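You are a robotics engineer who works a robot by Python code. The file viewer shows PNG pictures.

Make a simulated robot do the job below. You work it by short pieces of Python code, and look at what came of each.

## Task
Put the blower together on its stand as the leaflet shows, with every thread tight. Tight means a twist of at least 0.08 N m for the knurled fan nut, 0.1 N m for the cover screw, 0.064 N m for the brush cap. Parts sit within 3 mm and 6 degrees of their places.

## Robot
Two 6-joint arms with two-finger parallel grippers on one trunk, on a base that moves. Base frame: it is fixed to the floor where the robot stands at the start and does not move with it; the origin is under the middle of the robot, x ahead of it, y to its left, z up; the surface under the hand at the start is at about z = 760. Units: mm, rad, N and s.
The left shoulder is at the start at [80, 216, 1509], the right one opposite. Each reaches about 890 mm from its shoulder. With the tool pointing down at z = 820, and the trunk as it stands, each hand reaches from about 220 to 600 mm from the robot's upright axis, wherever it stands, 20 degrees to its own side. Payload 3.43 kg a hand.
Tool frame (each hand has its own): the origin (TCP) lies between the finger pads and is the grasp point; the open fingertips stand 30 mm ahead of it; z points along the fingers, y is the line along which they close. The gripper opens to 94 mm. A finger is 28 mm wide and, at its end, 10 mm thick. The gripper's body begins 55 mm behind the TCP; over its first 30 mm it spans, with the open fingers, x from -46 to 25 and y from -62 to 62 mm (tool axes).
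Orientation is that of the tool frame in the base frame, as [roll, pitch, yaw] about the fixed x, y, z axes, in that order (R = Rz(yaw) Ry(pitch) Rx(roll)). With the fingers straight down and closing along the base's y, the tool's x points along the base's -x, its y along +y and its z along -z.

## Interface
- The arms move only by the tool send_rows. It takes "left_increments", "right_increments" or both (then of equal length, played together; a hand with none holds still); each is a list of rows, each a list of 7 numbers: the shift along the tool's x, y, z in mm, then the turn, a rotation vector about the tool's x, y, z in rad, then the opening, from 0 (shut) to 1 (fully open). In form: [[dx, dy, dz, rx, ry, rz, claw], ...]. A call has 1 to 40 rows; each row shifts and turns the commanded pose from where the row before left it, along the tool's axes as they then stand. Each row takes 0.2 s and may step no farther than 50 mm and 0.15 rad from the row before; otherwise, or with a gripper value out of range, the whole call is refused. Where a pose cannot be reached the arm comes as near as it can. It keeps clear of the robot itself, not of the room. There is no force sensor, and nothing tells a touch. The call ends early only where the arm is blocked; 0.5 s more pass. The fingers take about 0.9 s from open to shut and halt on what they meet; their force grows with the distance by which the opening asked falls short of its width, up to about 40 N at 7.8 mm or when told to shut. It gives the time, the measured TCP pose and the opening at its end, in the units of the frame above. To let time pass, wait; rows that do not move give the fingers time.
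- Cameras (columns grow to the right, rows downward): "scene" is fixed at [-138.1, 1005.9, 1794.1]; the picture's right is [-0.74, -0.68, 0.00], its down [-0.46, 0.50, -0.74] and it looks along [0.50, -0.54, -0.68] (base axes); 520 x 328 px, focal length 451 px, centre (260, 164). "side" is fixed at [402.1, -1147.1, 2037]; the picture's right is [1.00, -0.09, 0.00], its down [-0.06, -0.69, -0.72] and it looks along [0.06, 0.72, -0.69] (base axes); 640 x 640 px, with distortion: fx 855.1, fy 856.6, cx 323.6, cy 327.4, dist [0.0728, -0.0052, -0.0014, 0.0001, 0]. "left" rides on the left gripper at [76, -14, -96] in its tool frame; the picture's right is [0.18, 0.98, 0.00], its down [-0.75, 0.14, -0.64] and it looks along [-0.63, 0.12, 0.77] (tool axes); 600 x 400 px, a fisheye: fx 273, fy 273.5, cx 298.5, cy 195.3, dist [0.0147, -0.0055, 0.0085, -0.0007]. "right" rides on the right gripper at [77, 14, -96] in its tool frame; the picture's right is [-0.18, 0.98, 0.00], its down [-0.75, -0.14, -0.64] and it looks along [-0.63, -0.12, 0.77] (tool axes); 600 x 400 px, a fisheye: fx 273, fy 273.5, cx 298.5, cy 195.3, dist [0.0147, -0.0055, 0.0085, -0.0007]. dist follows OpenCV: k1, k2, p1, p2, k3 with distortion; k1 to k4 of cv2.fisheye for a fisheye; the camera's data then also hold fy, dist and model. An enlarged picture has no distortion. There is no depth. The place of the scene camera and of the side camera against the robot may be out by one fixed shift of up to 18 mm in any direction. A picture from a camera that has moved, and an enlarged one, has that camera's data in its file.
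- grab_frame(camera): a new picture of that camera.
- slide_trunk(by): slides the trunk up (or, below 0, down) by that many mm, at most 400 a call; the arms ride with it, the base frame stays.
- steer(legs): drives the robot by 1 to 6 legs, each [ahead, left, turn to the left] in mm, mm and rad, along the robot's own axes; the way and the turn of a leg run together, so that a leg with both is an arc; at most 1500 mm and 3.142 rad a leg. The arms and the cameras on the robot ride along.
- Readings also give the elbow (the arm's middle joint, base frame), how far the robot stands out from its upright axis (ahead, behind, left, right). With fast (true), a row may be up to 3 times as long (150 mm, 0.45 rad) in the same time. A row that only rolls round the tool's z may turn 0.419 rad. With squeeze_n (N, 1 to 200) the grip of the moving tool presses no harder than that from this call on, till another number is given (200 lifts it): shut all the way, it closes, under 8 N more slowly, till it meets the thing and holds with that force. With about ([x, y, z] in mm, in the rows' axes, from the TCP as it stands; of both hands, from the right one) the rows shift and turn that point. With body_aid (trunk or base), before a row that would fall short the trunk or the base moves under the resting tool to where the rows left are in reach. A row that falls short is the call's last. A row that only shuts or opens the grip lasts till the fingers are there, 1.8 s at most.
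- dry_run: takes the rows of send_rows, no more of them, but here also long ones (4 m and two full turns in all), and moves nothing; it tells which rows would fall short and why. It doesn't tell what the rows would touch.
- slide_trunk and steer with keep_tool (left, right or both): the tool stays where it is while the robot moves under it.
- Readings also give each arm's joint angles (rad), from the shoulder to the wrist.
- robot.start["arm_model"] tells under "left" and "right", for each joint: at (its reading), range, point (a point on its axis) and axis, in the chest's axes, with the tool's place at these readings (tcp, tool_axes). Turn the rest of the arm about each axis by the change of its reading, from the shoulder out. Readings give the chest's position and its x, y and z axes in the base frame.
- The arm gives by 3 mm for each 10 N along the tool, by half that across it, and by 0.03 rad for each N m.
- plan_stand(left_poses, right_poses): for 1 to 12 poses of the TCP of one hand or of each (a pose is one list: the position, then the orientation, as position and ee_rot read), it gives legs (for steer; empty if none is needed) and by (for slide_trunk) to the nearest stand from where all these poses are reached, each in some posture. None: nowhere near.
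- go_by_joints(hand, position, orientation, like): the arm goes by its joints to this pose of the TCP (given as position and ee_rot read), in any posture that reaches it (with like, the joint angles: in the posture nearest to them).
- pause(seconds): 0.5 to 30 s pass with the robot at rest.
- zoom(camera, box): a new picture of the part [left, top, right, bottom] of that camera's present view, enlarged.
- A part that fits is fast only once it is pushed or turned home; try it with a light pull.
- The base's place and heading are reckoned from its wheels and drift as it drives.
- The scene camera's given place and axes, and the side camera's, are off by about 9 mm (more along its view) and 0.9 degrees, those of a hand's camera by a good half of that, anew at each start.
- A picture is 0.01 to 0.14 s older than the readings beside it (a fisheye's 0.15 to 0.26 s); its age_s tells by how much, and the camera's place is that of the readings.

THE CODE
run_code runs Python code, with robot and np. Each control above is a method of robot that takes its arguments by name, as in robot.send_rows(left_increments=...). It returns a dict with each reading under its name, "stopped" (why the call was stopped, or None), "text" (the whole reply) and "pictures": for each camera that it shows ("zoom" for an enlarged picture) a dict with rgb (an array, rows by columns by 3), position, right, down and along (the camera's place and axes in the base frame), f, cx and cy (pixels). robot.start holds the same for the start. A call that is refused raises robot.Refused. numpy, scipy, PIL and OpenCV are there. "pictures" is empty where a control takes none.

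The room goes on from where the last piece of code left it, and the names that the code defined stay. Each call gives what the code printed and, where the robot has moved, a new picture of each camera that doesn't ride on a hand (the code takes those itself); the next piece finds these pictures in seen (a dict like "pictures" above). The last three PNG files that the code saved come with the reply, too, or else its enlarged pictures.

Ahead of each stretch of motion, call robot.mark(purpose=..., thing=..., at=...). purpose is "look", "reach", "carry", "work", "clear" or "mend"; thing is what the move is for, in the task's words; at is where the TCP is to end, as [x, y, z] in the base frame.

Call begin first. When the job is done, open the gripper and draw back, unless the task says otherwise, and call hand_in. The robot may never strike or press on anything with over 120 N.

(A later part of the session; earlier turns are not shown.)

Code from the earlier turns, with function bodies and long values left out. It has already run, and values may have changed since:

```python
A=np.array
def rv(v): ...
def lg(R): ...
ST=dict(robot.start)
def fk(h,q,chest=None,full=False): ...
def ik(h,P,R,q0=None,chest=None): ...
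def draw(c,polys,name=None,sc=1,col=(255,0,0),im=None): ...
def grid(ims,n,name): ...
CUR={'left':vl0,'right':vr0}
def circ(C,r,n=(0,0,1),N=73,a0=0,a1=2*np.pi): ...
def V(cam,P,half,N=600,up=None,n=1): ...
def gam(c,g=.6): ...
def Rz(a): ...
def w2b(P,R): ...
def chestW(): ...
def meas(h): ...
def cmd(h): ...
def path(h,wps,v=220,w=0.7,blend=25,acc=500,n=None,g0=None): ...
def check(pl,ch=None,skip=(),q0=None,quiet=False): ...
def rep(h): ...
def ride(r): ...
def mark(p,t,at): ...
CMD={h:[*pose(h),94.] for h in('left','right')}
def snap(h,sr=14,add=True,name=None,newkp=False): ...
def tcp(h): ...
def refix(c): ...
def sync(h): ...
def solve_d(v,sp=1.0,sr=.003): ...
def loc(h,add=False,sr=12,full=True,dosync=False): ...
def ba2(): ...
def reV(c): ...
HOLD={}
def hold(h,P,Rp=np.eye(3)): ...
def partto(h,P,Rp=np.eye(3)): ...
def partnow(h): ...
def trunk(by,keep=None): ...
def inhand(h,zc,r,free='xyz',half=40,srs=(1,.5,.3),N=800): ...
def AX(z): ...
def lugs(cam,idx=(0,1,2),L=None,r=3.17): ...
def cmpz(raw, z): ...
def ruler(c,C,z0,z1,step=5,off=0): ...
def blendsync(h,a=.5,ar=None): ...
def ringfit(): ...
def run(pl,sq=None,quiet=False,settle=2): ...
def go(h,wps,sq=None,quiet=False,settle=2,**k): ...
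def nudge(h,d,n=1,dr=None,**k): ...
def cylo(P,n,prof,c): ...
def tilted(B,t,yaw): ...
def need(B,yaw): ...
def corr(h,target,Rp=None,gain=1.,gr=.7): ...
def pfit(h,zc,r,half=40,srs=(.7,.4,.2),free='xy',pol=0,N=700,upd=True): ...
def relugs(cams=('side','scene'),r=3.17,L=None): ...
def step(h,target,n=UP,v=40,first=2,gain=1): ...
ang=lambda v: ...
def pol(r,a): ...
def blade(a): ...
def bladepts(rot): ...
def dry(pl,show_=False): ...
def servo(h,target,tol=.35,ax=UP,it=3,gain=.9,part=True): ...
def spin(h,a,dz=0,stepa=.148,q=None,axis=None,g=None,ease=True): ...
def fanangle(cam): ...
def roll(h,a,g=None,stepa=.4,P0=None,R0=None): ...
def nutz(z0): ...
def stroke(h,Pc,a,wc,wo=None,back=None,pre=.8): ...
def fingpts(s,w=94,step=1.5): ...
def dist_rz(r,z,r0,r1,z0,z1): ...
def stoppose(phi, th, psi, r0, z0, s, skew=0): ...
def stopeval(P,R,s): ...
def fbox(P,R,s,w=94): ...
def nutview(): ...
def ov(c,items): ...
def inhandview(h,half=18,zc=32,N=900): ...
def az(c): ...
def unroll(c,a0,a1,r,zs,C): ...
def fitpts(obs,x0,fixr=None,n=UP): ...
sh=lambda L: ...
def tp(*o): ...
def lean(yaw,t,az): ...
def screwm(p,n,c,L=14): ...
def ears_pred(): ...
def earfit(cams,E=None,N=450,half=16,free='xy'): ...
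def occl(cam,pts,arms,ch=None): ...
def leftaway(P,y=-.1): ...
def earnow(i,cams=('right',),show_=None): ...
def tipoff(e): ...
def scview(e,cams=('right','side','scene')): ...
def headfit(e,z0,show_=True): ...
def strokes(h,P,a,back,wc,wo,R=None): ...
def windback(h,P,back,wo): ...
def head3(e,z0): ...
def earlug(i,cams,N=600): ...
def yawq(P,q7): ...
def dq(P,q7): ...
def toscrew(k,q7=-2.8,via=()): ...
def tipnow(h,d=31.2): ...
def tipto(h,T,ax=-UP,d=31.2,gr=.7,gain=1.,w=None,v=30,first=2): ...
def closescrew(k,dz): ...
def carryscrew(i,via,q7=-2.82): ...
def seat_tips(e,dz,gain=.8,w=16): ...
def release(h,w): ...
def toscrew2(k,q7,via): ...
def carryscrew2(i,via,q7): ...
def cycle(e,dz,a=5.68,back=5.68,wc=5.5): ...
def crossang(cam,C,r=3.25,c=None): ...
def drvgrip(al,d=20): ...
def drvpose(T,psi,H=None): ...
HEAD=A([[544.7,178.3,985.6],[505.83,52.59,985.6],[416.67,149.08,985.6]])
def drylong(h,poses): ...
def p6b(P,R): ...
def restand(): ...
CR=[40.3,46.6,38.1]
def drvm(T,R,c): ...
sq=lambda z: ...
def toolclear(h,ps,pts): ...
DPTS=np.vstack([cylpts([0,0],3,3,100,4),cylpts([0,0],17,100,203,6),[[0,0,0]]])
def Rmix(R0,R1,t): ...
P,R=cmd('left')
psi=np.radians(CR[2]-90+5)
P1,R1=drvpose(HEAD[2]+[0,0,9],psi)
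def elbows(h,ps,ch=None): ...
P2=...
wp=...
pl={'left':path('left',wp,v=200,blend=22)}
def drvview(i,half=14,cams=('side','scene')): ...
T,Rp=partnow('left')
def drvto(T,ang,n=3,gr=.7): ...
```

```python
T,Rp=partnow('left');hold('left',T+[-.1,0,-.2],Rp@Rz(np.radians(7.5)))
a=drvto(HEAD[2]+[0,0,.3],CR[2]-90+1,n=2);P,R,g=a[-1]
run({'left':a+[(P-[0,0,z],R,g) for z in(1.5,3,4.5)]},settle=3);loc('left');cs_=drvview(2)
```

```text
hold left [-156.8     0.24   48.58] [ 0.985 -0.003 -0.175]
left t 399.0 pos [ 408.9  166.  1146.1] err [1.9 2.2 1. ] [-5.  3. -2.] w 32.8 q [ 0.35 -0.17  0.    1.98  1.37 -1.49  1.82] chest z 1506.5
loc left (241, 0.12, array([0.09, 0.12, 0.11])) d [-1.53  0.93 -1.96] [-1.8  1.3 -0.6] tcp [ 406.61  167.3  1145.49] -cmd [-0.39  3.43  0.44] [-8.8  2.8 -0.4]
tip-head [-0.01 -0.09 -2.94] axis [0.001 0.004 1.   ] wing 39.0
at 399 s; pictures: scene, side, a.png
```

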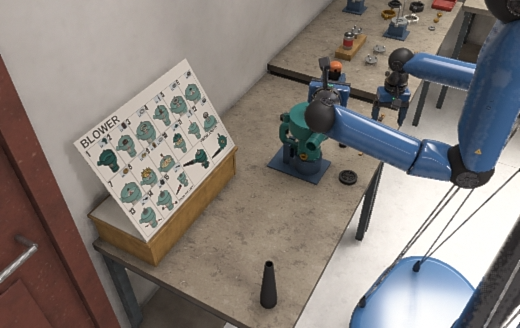

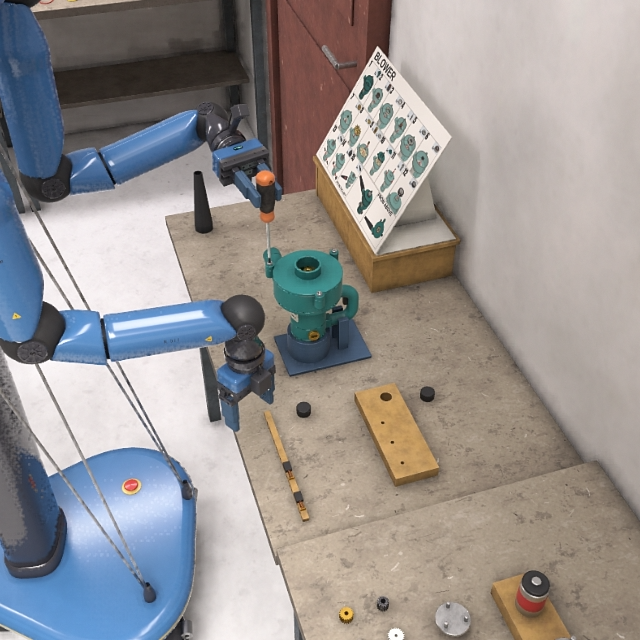

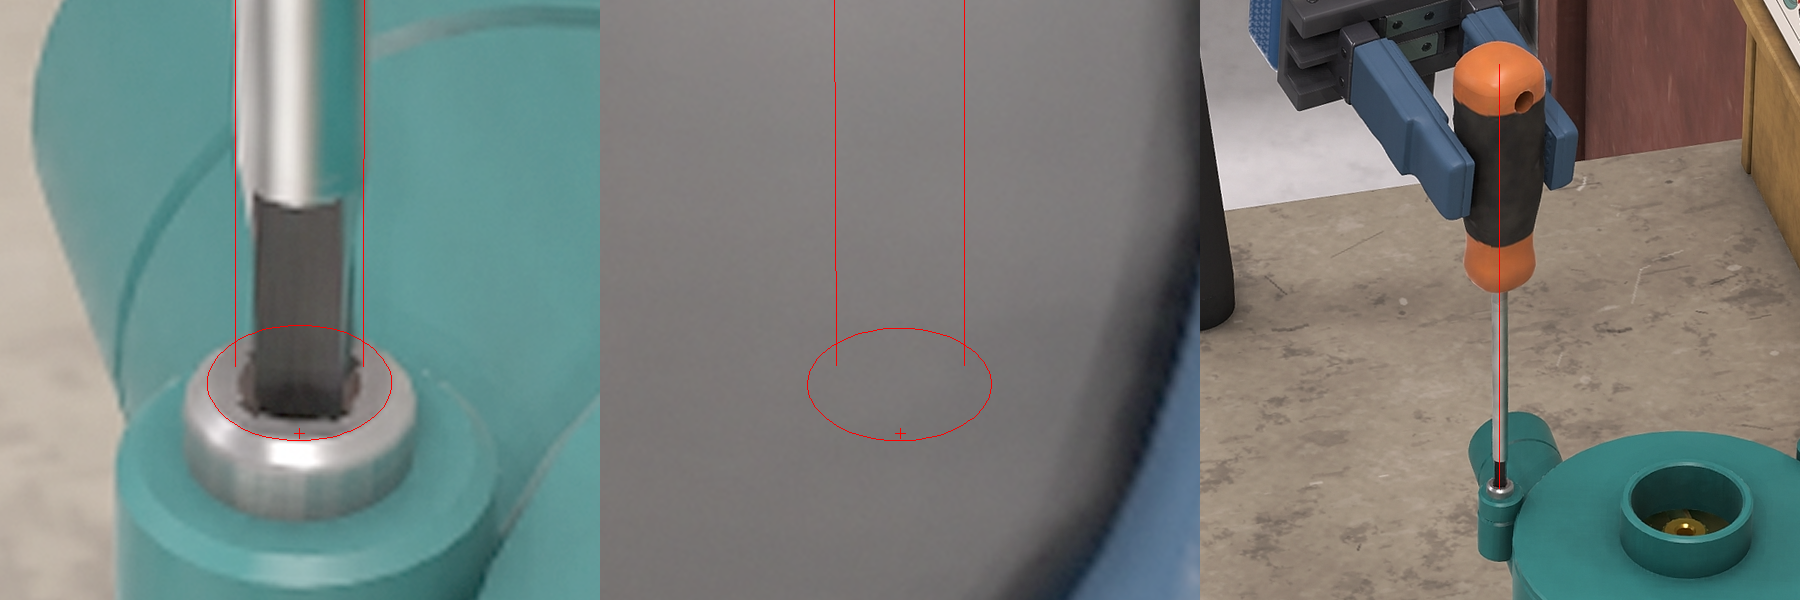

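```python
def handleview():
    P,R=partnow('left');return V('left',P+R[:,2]*178,28,600)
hv0=handleview();s0=cs_[0]
nudge('left',[0,0,-1],quiet=True,settle=0)
run({'left':spin('left',-np.radians(14),stepa=.065)},settle=4);loc('left');cs_=drvview(2);hv1=handleview()
grid([gam(s0,.6),gam(cs_[0],.6),cs_[2],hv0,hv1],3,'a.png')
```

```text
left t 401.2 pos [ 413.2  167.9 1146.4] err [1.8 2.1 2.3] [-6.  6.  4.] w 32.8 q [ 0.35 -0.03  0.    1.83  1.42 -1.72  1.78] chest z 1508.4
loc left (240, 0.16, array([0.09, 0.12, 0.11])) d [-2.7   1.72 -1.68] [-0.3  0.3  0.5] tcp [ 411.27  168.95 1145.47] -cmd [-0.15  3.16  1.42] [-6.8  5.5  6. ]
tip-head [-0.09 -0.01 -2.99] axis [0.002 0.002 1.   ] wing 25.4
at 401 s; pictures: scene, side, a.png
```

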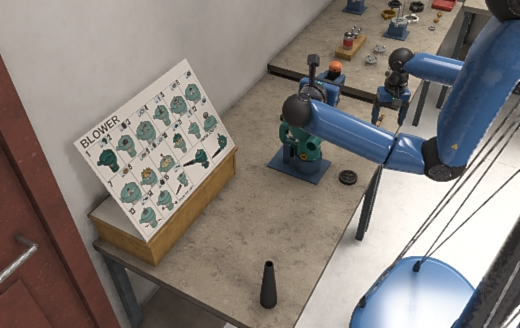

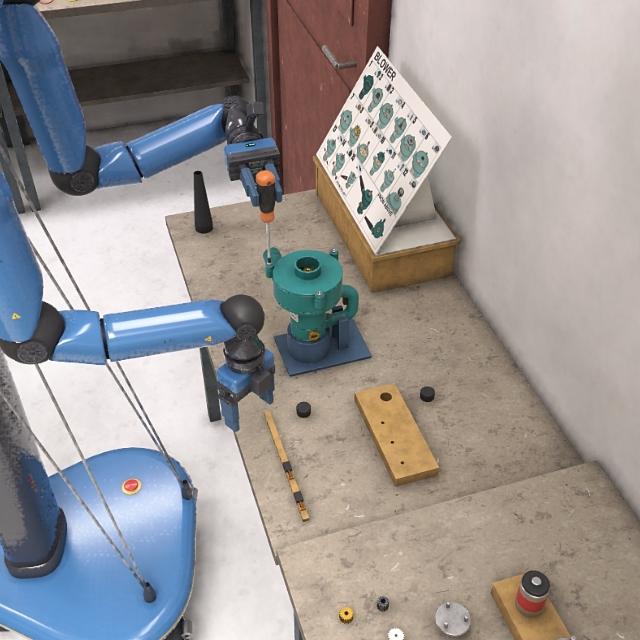

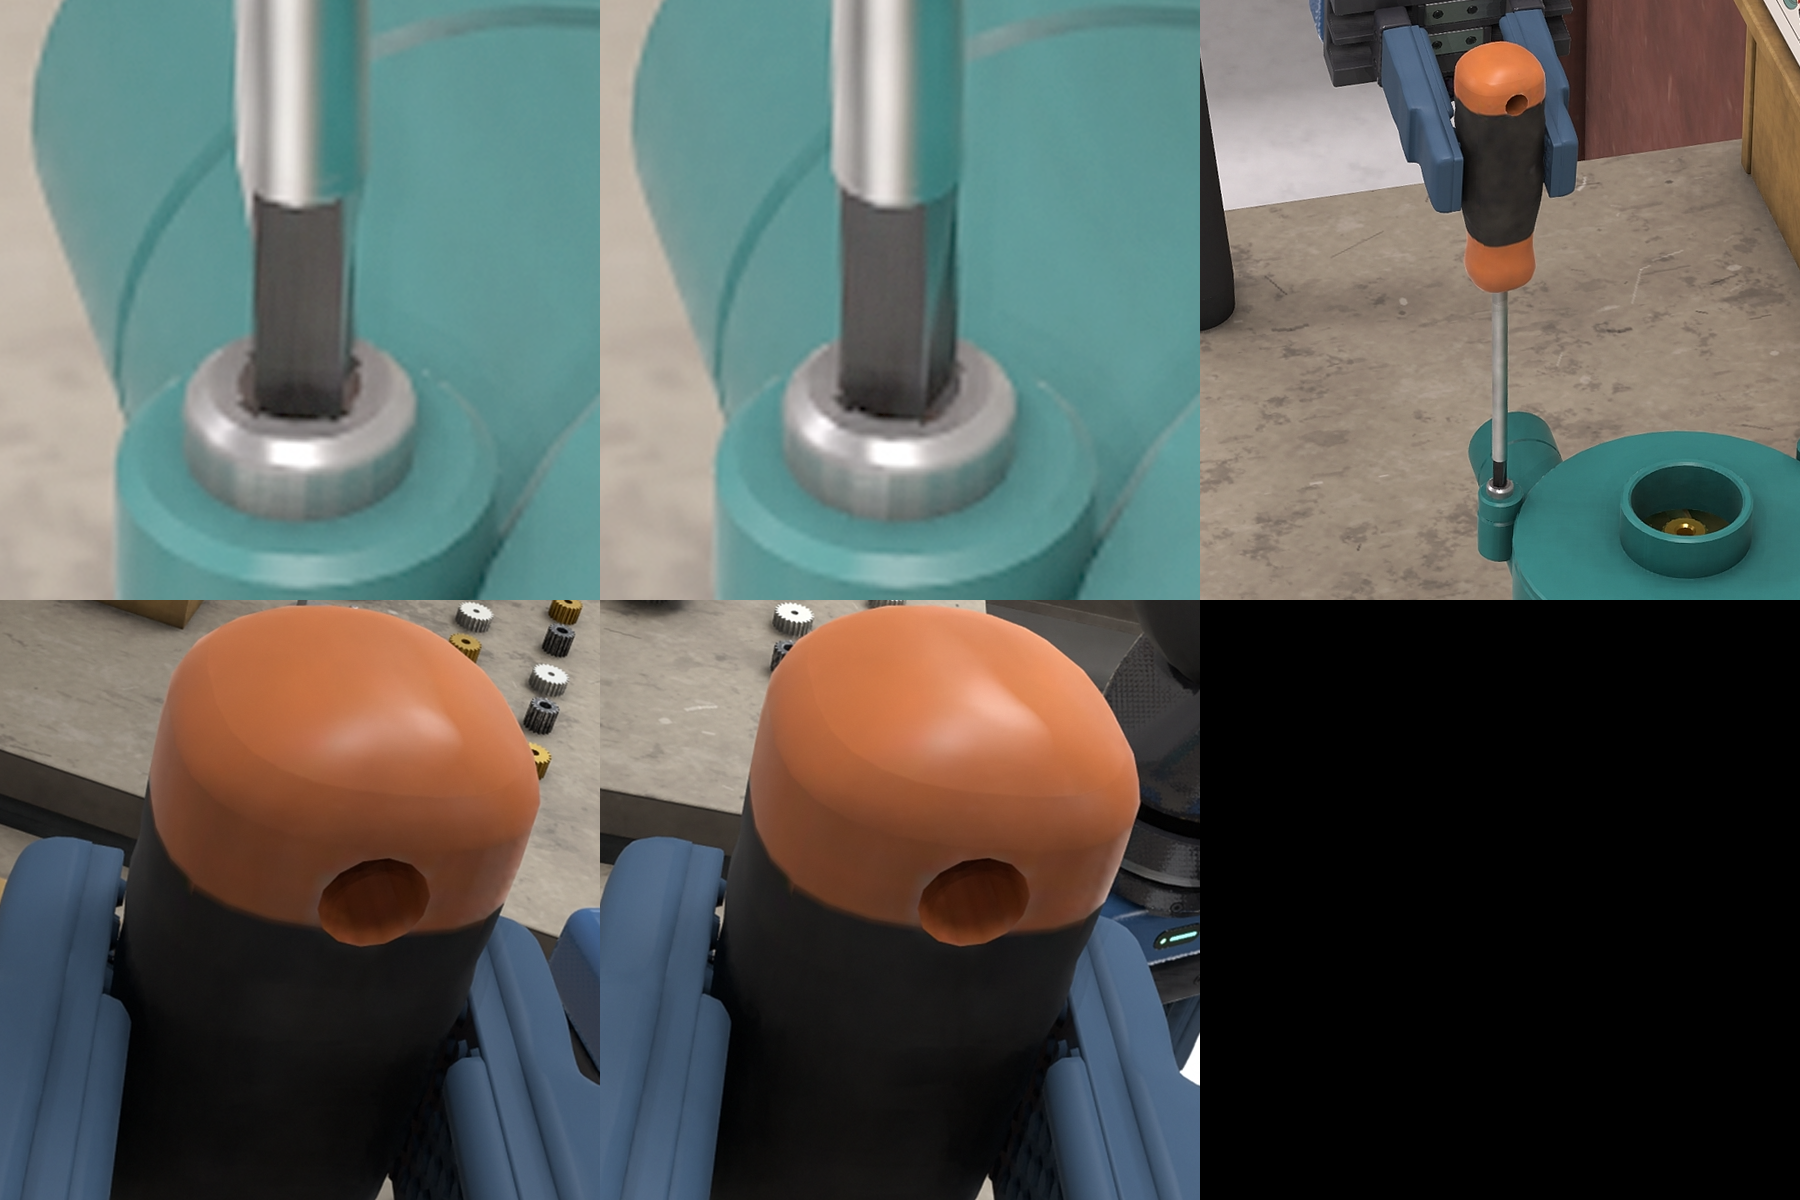

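```python
s0=cs_[0]
run({'left':spin('left',-np.radians(6),stepa=.055)},settle=4);loc('left');cs_=drvview(2);hv1=handleview()
grid([gam(s0,.6),gam(cs_[0],.6),hv1],3,'a.png')
```

```text
left t 402.5 pos [ 414.3  168.4 1145.9] err [0.9 2.2 1.8] [-5.  8.  8.] w 32.8 q [ 0.34  0.04  0.    1.76  1.44 -1.81  1.76] chest z 1508.4
loc left (226, 0.19, array([0.08, 0.12, 0.1 ])) d [-2.99  1.06 -1.26] [-1.1 -1.9  0.2] tcp [ 413.52  169.33 1145.48] -cmd [0.08 3.07 1.43] [-5.7  5.8  6.6]
tip-head [ 0.11  0.07 -2.98] axis [0.002 0.002 1.   ] wing 19.4
at 403 s; pictures: scene, side, a.png
```

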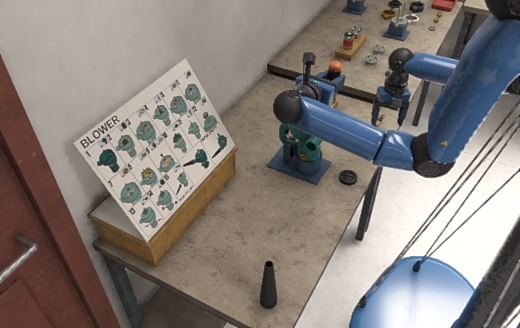

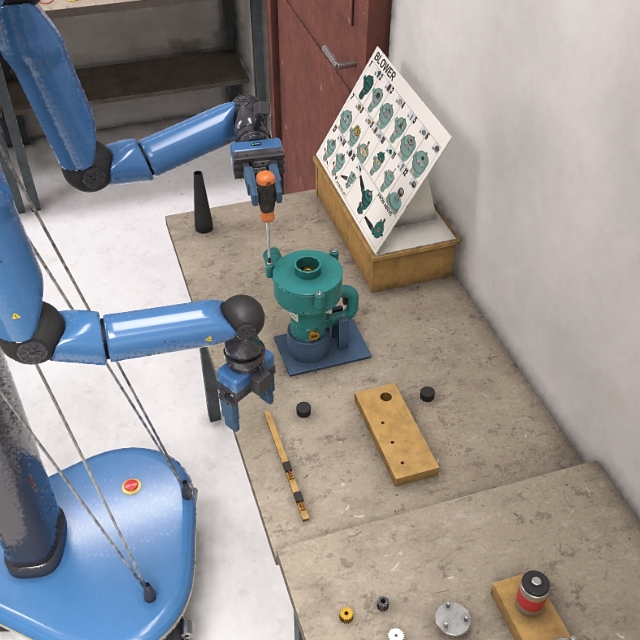

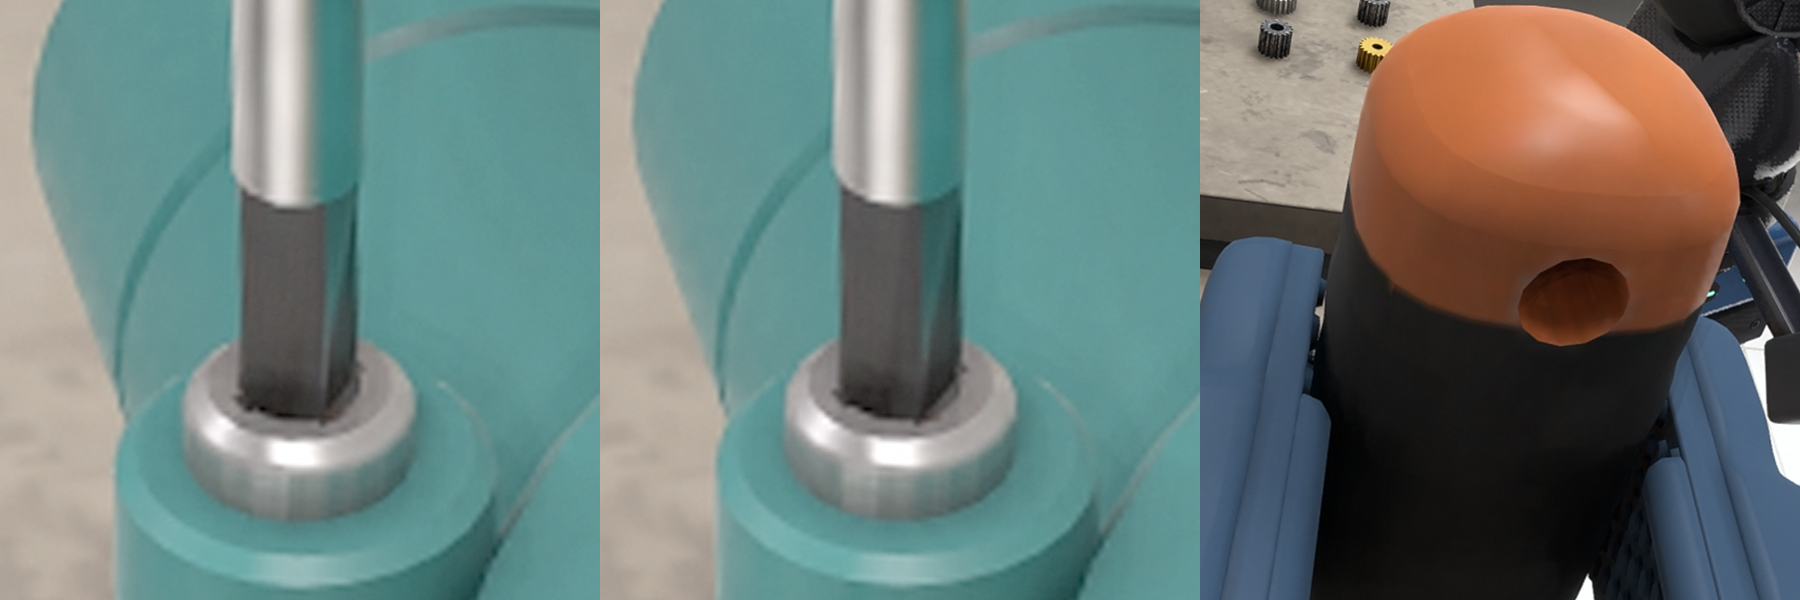

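```python
P,R=cmd('left');r0=tcp('left')[1]
mark('clear','cover screw',P+[0,0,14])
run({'left':[(P+[0,0,z],R,26.5) for z in(3,8,14)]},settle=3);loc('left');print('spring back mrad',(lg(tcp('left')[1]@r0.T)*1e3).round(1))
ph,C_,im=crossang('side',HEAD[2]);cs_=drvview(2);grid([im,gam(cs_[0],.6)],2,'a.png')
```

```text
left t 404.5 pos [ 415.9  165.7 1157.1] err [ 2.5 -0.5 -1. ] [ 3. -1.  3.] w 32.8 q [ 0.34  0.04  0.    1.8   1.44 -1.82  1.79] chest z 1507.5
loc left (227, 0.2, array([0.09, 0.12, 0.1 ])) d [-1.09  1.47 -2.04] [-2.1  0.2  0.1] tcp [ 414.46  169.31 1155.39] -cmd [ 1.03  3.05 -2.67] [ 0.4 -0.4  0.3]
spring back mrad [ 6.1 -6.3 -6.4]
side cross 21.1 C [416.12 149.1  985.6 ]
tip-head [1.95 1.03 6.82] axis [-0.004 -0.005  1.   ] wing 19.0
at 405 s; pictures: scene, side, a.png
```

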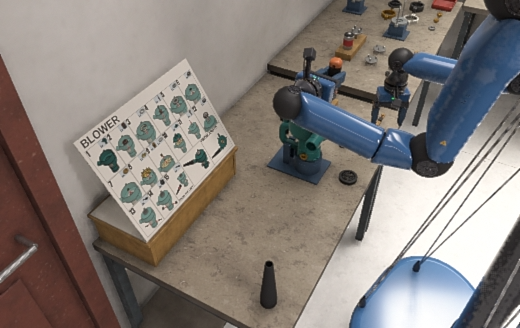

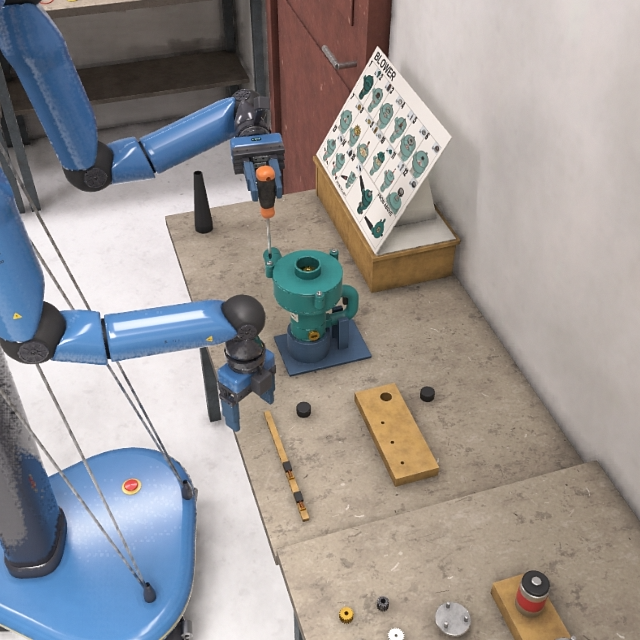

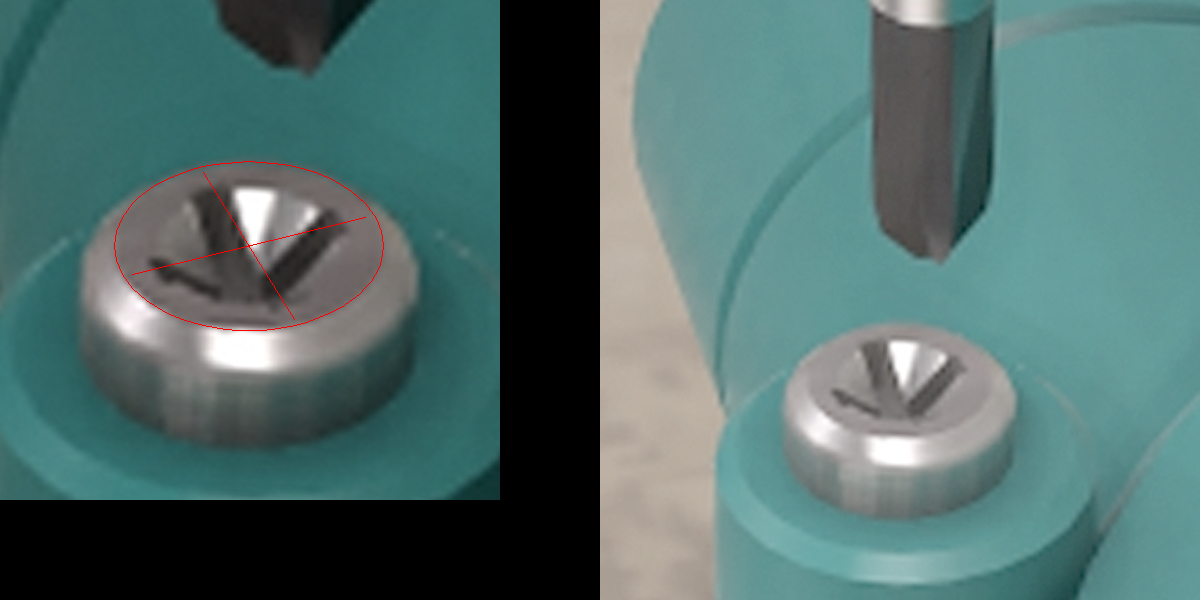

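```python
def drvgo(i,via):
    blendsync('left',.6,.6);P,R=cmd('left');ang=CR[i]-90+1.5
    P1,R1=drvpose(HEAD[i]+[0,0,5],np.radians(ang),HOLD['left']);q=HOLD['left'][0];wp=[]
    for k,v in enumerate(via):
        Rm=Rmix(R,R1,(k+.5)/len(via));wp.append((A(v,float)-Rm@q,Rm,None))
    wp+=[(P1+[0,0,8],R1,None),(P1,None,None)]
    pl={'left':path('left',wp,v=140,blend=8)};check(pl);print(toolclear('left',pl['left'],DPTS));mark('carry','screwdriver',P1)
    run(pl,settle=3);loc('left');return drvview(i)
cs_=drvgo(0,[[430,160,1002],[500,176,1004]])
```

```text
left rows 7 ikerr (0.0, 6) margin (0.28, 5) dq 0.08 q [ 0.31  0.15  0.    1.64  1.35 -1.4   1.83] {}
{'housing': np.float64(11.5)}
left t 406.6 pos [ 534.9  193.5 1153.9] err [ 1.1 -2.2  0.4] [5. 1. 0.] w 32.8 q [ 0.31  0.15  0.    1.64  1.34 -1.4   1.83] chest z 1507.5
loc left (25, 0.65, array([0.25, 0.15, 0.15])) d [-1.95  4.5  -3.64] [-10.   -1.2  -6.3] tcp [ 534.36  200.43 1150.68] -cmd [ 0.53  4.77 -2.81] [-7.   0.3 -2.2]
tip-head [0.44 3.6  2.32] axis [0.    0.007 1.   ] wing 41.7
at 407 s; pictures: scene, side, a.png
```

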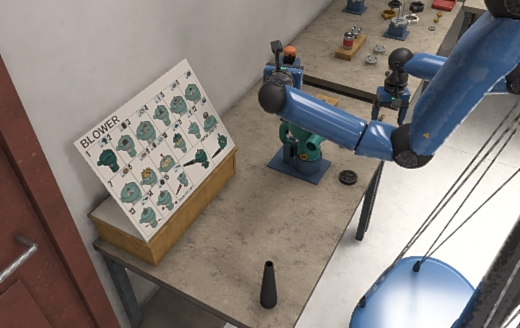

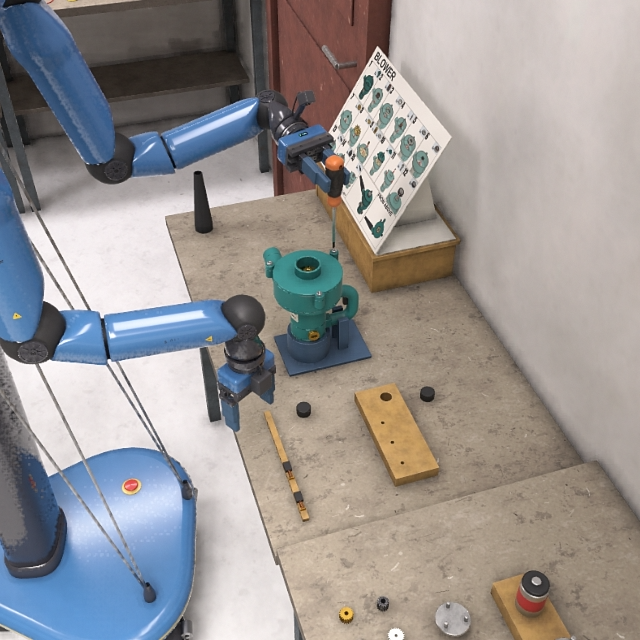

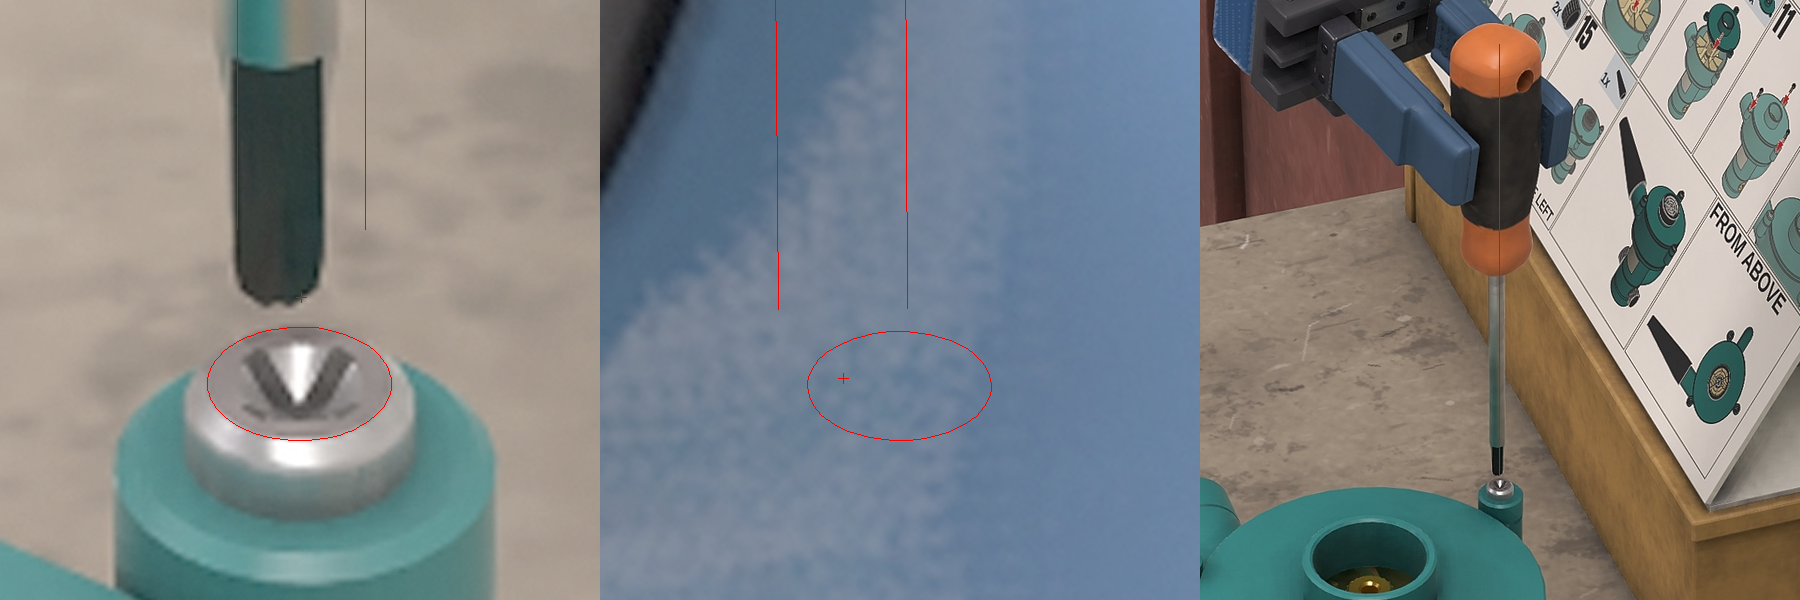

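```python
def encloc(h,dp=(-1.65,1.7,-.7),dr=(-1e-3,0,0)):
    v=CUR[h];p,R=meas(h);pb,Rb=w2b(p+A(dp),rv(A(dr))@R);v['d']=np.r_[pb-v['pt'],lg(Rb@v['Rt'].T)]
    P,R=tcp(h);Pc,Rc=cmd(h);print('enc',P.round(2),'-cmd',(P-Pc).round(2),(lg(R@Rc.T)*1e3).round(1))
encloc('left');cs_=drvview(0)
```

```text
enc [ 533.23  195.21 1153.2 ] -cmd [-0.6  -0.46 -0.29] [3.6 1.1 0.5]
tip-head [-0.76  0.14  4.64] axis [ 0.001 -0.004  1.   ] wing 41.8
at 407 s; pictures: a.png
```

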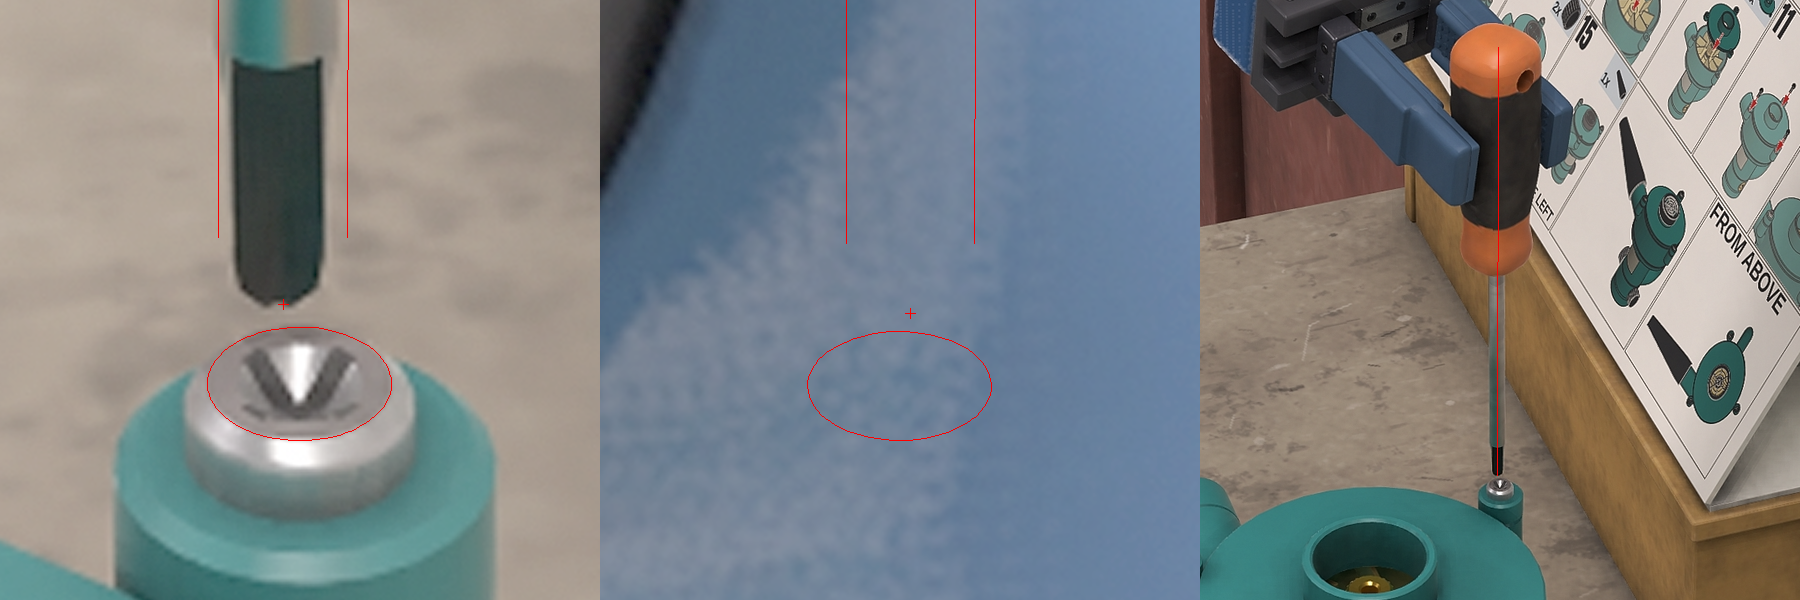

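```python
P,R=cmd('left');P=P+[.95,-.2,0];mark('work','cover screw',P-[0,0,9])
run({'left':[(P-[0,0,z],R,26.5) for z in(1.5,4,6,7.5,9)]},settle=3);loc('left');encloc('left');cs_=drvview(0)
```

```text
left t 408.3 pos [ 536.1  193.9 1144.8] err [ 1.3 -1.6  0.3] [ 2. -1.  0.] w 32.8 q [ 0.3   0.15  0.    1.62  1.35 -1.39  1.81] chest z 1507.2
loc left (39, 0.5, array([0.2 , 0.14, 0.13])) d [-2.58  3.25 -3.3 ] [-8.7  0.6 -3.9] tcp [ 534.61  198.82 1143.24] -cmd [-0.17  3.35 -1.25] [-5.8 -1.7 -2. ]
enc [ 534.44  195.61 1144.1 ] -cmd [-0.34  0.14 -0.39] [ 1.2 -0.8  0.4]
tip-head [ 0.75  0.15 -4.4 ] axis [-0.001 -0.001  1.   ] wing 41.8
at 408 s; pictures: scene, side, a.png
```

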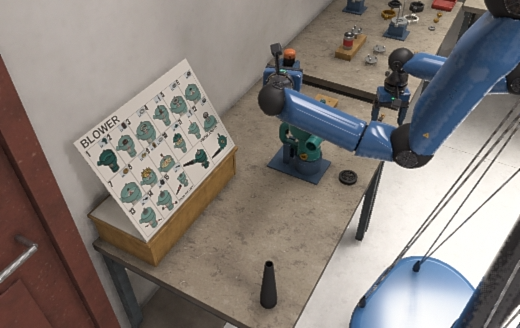

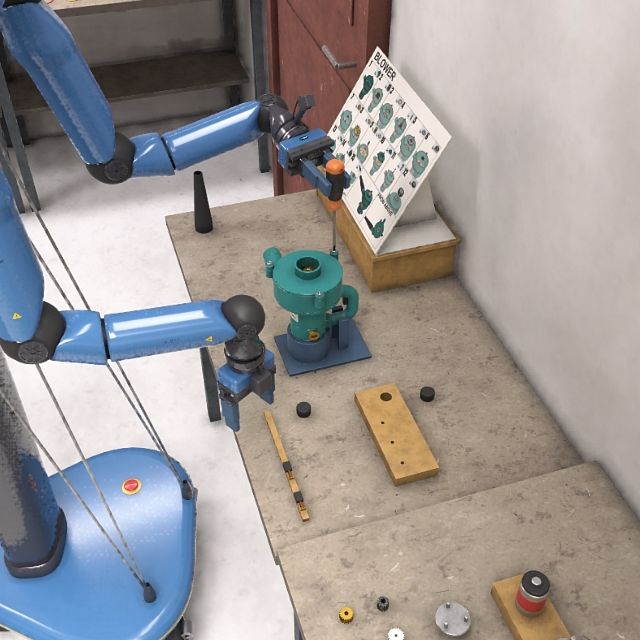

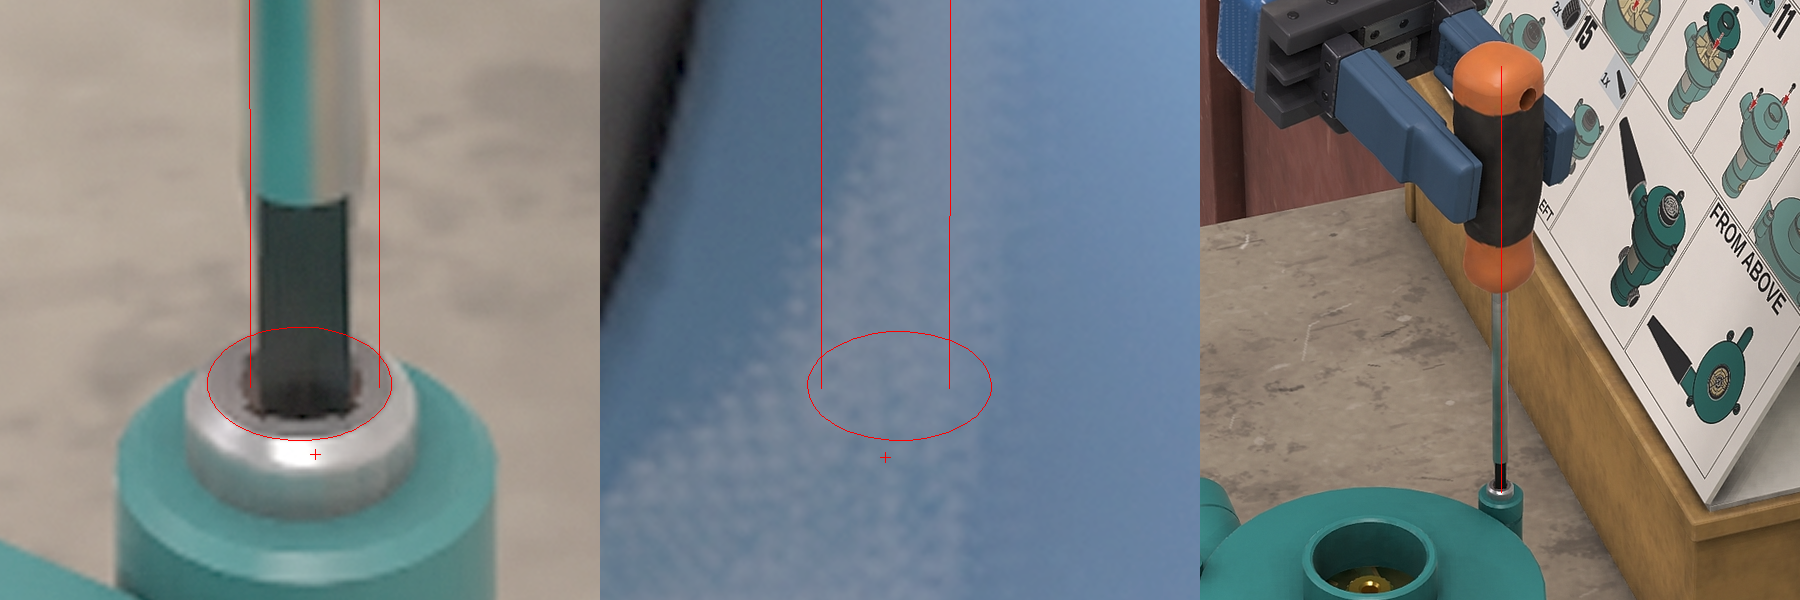

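```python
s0=cs_[0]
P,R=cmd('left');CMD['left'][0]=CMD['left'][0];first=[(P-[0,0,1.6],R,26.5)]
run({'left':first+[(p-[0,0,1.6],r,g) for p,r,g in spin('left',-np.radians(22.3),stepa=.065)]},settle=4);loc('left');r0=tcp('left')[1];m0=meas('left')[1];cs_=drvview(0);hv1=handleview()
grid([gam(s0,.6),gam(cs_[0],.6),hv1],3,'a.png')
```

```text
left t 410.6 pos [ 542.9  198.8 1145.5] err [0.7 0.6 2.6] [-8. -1.  8.] w 32.8 q [ 0.31  0.4   0.    1.25  1.41 -1.75  1.63] chest z 1507.8
loc left (166, 0.23, array([0.19, 0.15, 0.16])) d [-1.98  0.75 -3.12] [-1.3 -2.5  0.4] tcp [ 541.52  200.46 1144.36] -cmd [-0.65  2.3   1.47] [-9.6 -1.8  8.1]
tip-head [ 0.77  0.57 -3.92] axis [-0.002  0.009  1.   ] wing 20.0
at 411 s; pictures: scene, side, a.png
```

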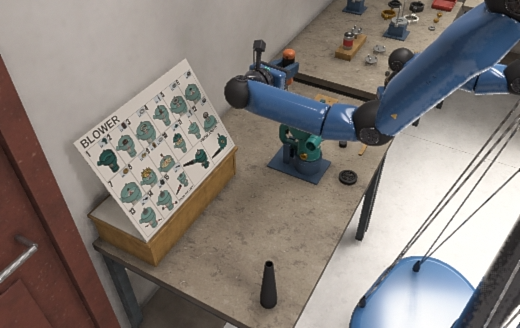

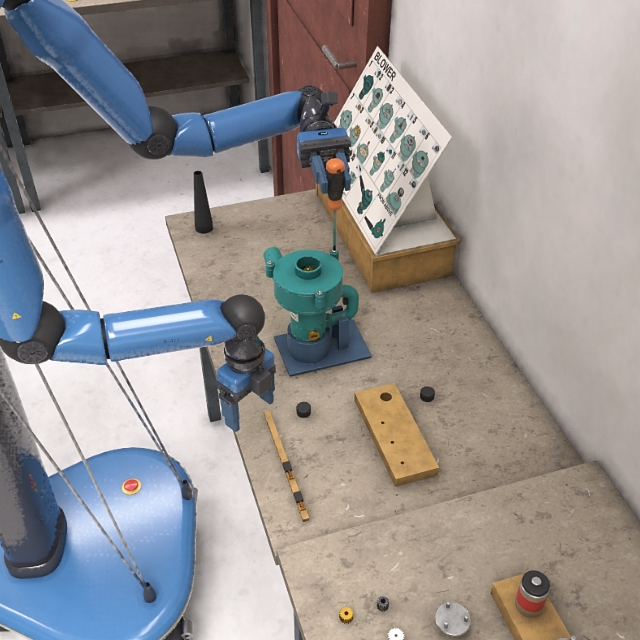

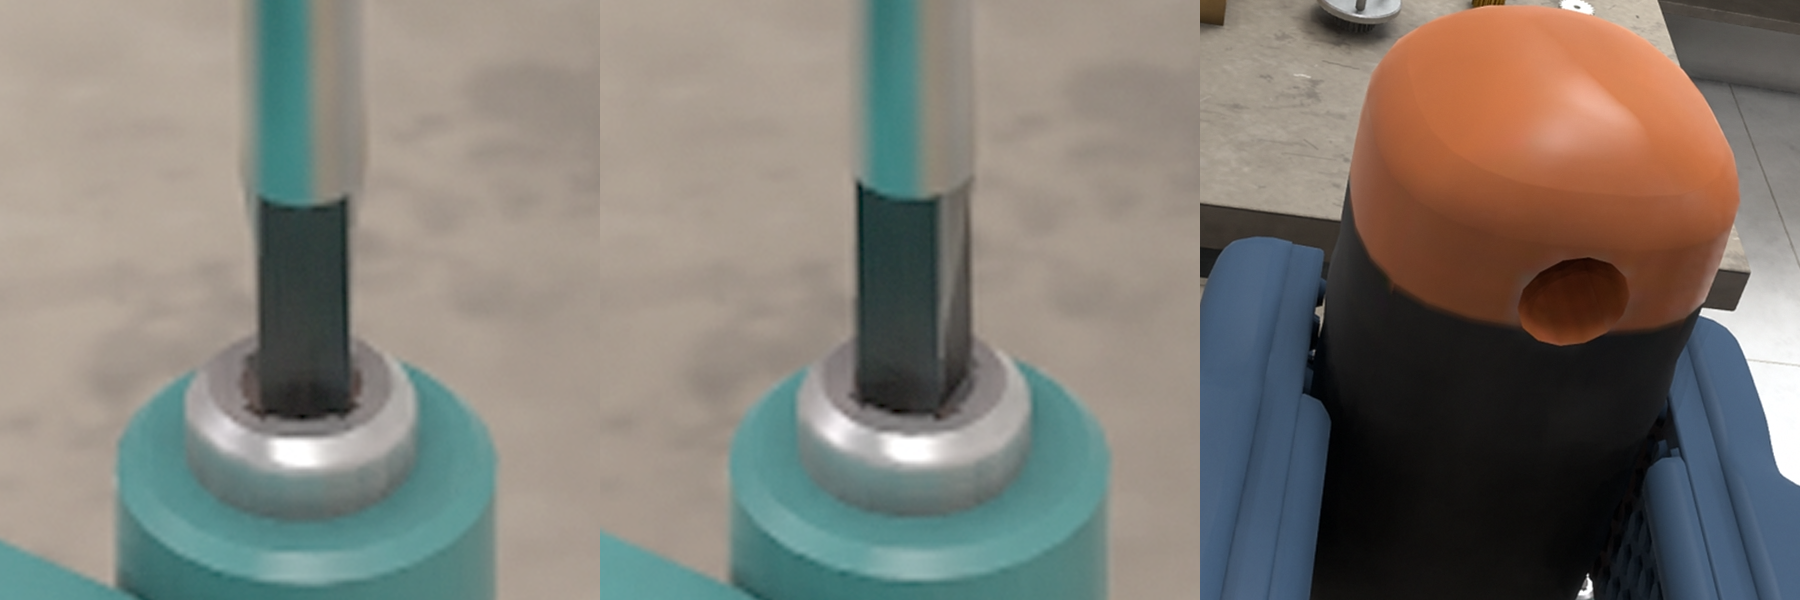

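```python
P,R=cmd('left')
mark('clear','cover screw',P+[0,0,14])
run({'left':[(P+[0,0,z],R,26.5) for z in(3,8,14)]},settle=3);loc('left');print('spring back mrad',(lg(tcp('left')[1]@r0.T)*1e3).round(1))
ph,C_,im=crossang('side',HEAD[0]);cs_=drvview(0);ph1,C1,im1=crossang('side',HEAD[1]);grid([im,gam(cs_[0],.6),im1],3,'a.png')
```

```text
left t 411.9 pos [ 542.9  194.7 1149.4] err [ 0.7 -3.5 -7.5] [-4. 25. -2.] w 32.8 q [ 0.31  0.4   0.    1.28  1.41 -1.76  1.68] chest z 1507.2
loc left (164, 0.21, array([0.16, 0.13, 0.15])) d [-1.71  2.29 -3.23] [-1.1 -0.3  2. ] tcp [ 540.84  197.17 1149.41] -cmd [-1.33 -0.99 -7.48] [-5.5 24.3  0.6]
spring back mrad [ 3.9 26.1 -7.7]
side cross 81.8 C [544.42 177.76 985.6 ]
tip-head [-4.33 -2.09  1.01] axis [0.024 0.005 1.   ] wing 19.5
side cross 55.8 C [505.3   52.95 985.6 ]
at 412 s; pictures: scene, side, a.png
```

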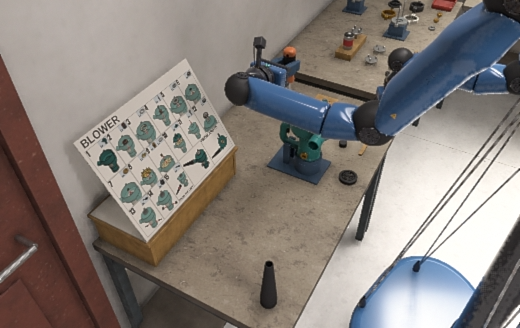

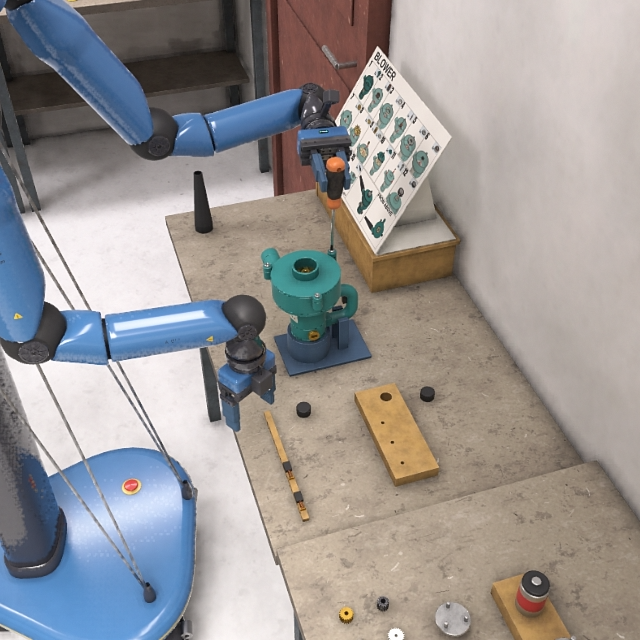

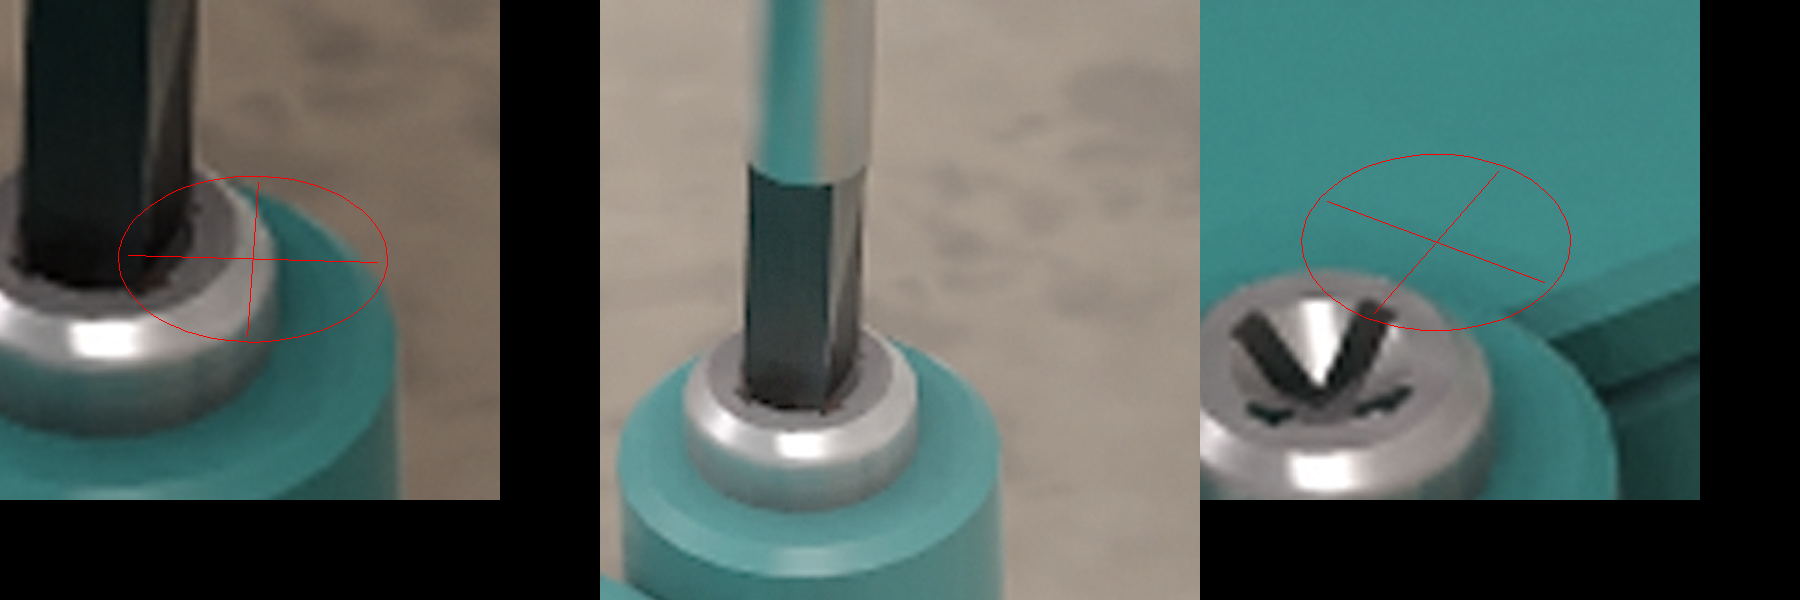

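```python
mark('mend','housing',P+[0,0,2])
run({'left':[(P+[0,0,z],R,26.5) for z in(11,8,5,3,2)]},settle=3);loc('left')
cs_=drvview(0);ph1,C1,im1=crossang('side',HEAD[1]);ph2,C2,im2=crossang('side',HEAD[2]);grid([gam(cs_[0],.6),im1,im2],3,'a.png')
```

```text
left t 413.6 pos [ 542.8  198.9 1146.9] err [0.6 0.7 2. ] [ 3. -8. -4.] w 32.8 q [ 0.31  0.41  0.    1.26  1.41 -1.76  1.62] chest z 1507.2
loc left (73, 0.5, array([0.15, 0.09, 0.14])) d [ 0.32  3.77 -3.05] [-8.4  4.1 -3.8] tcp [ 543.37  203.87 1144.83] -cmd [ 1.2   5.71 -0.06] [-6.  -4.5 -5.8]
tip-head [ 2.77  4.52 -3.52] axis [-0.004  0.006  1.   ] wing 19.2
side cross 10.3 C [505.29  52.22 985.6 ]
side cross 87.4 C [415.95 148.42 985.6 ]
at 414 s; pictures: scene, side, a.png
```

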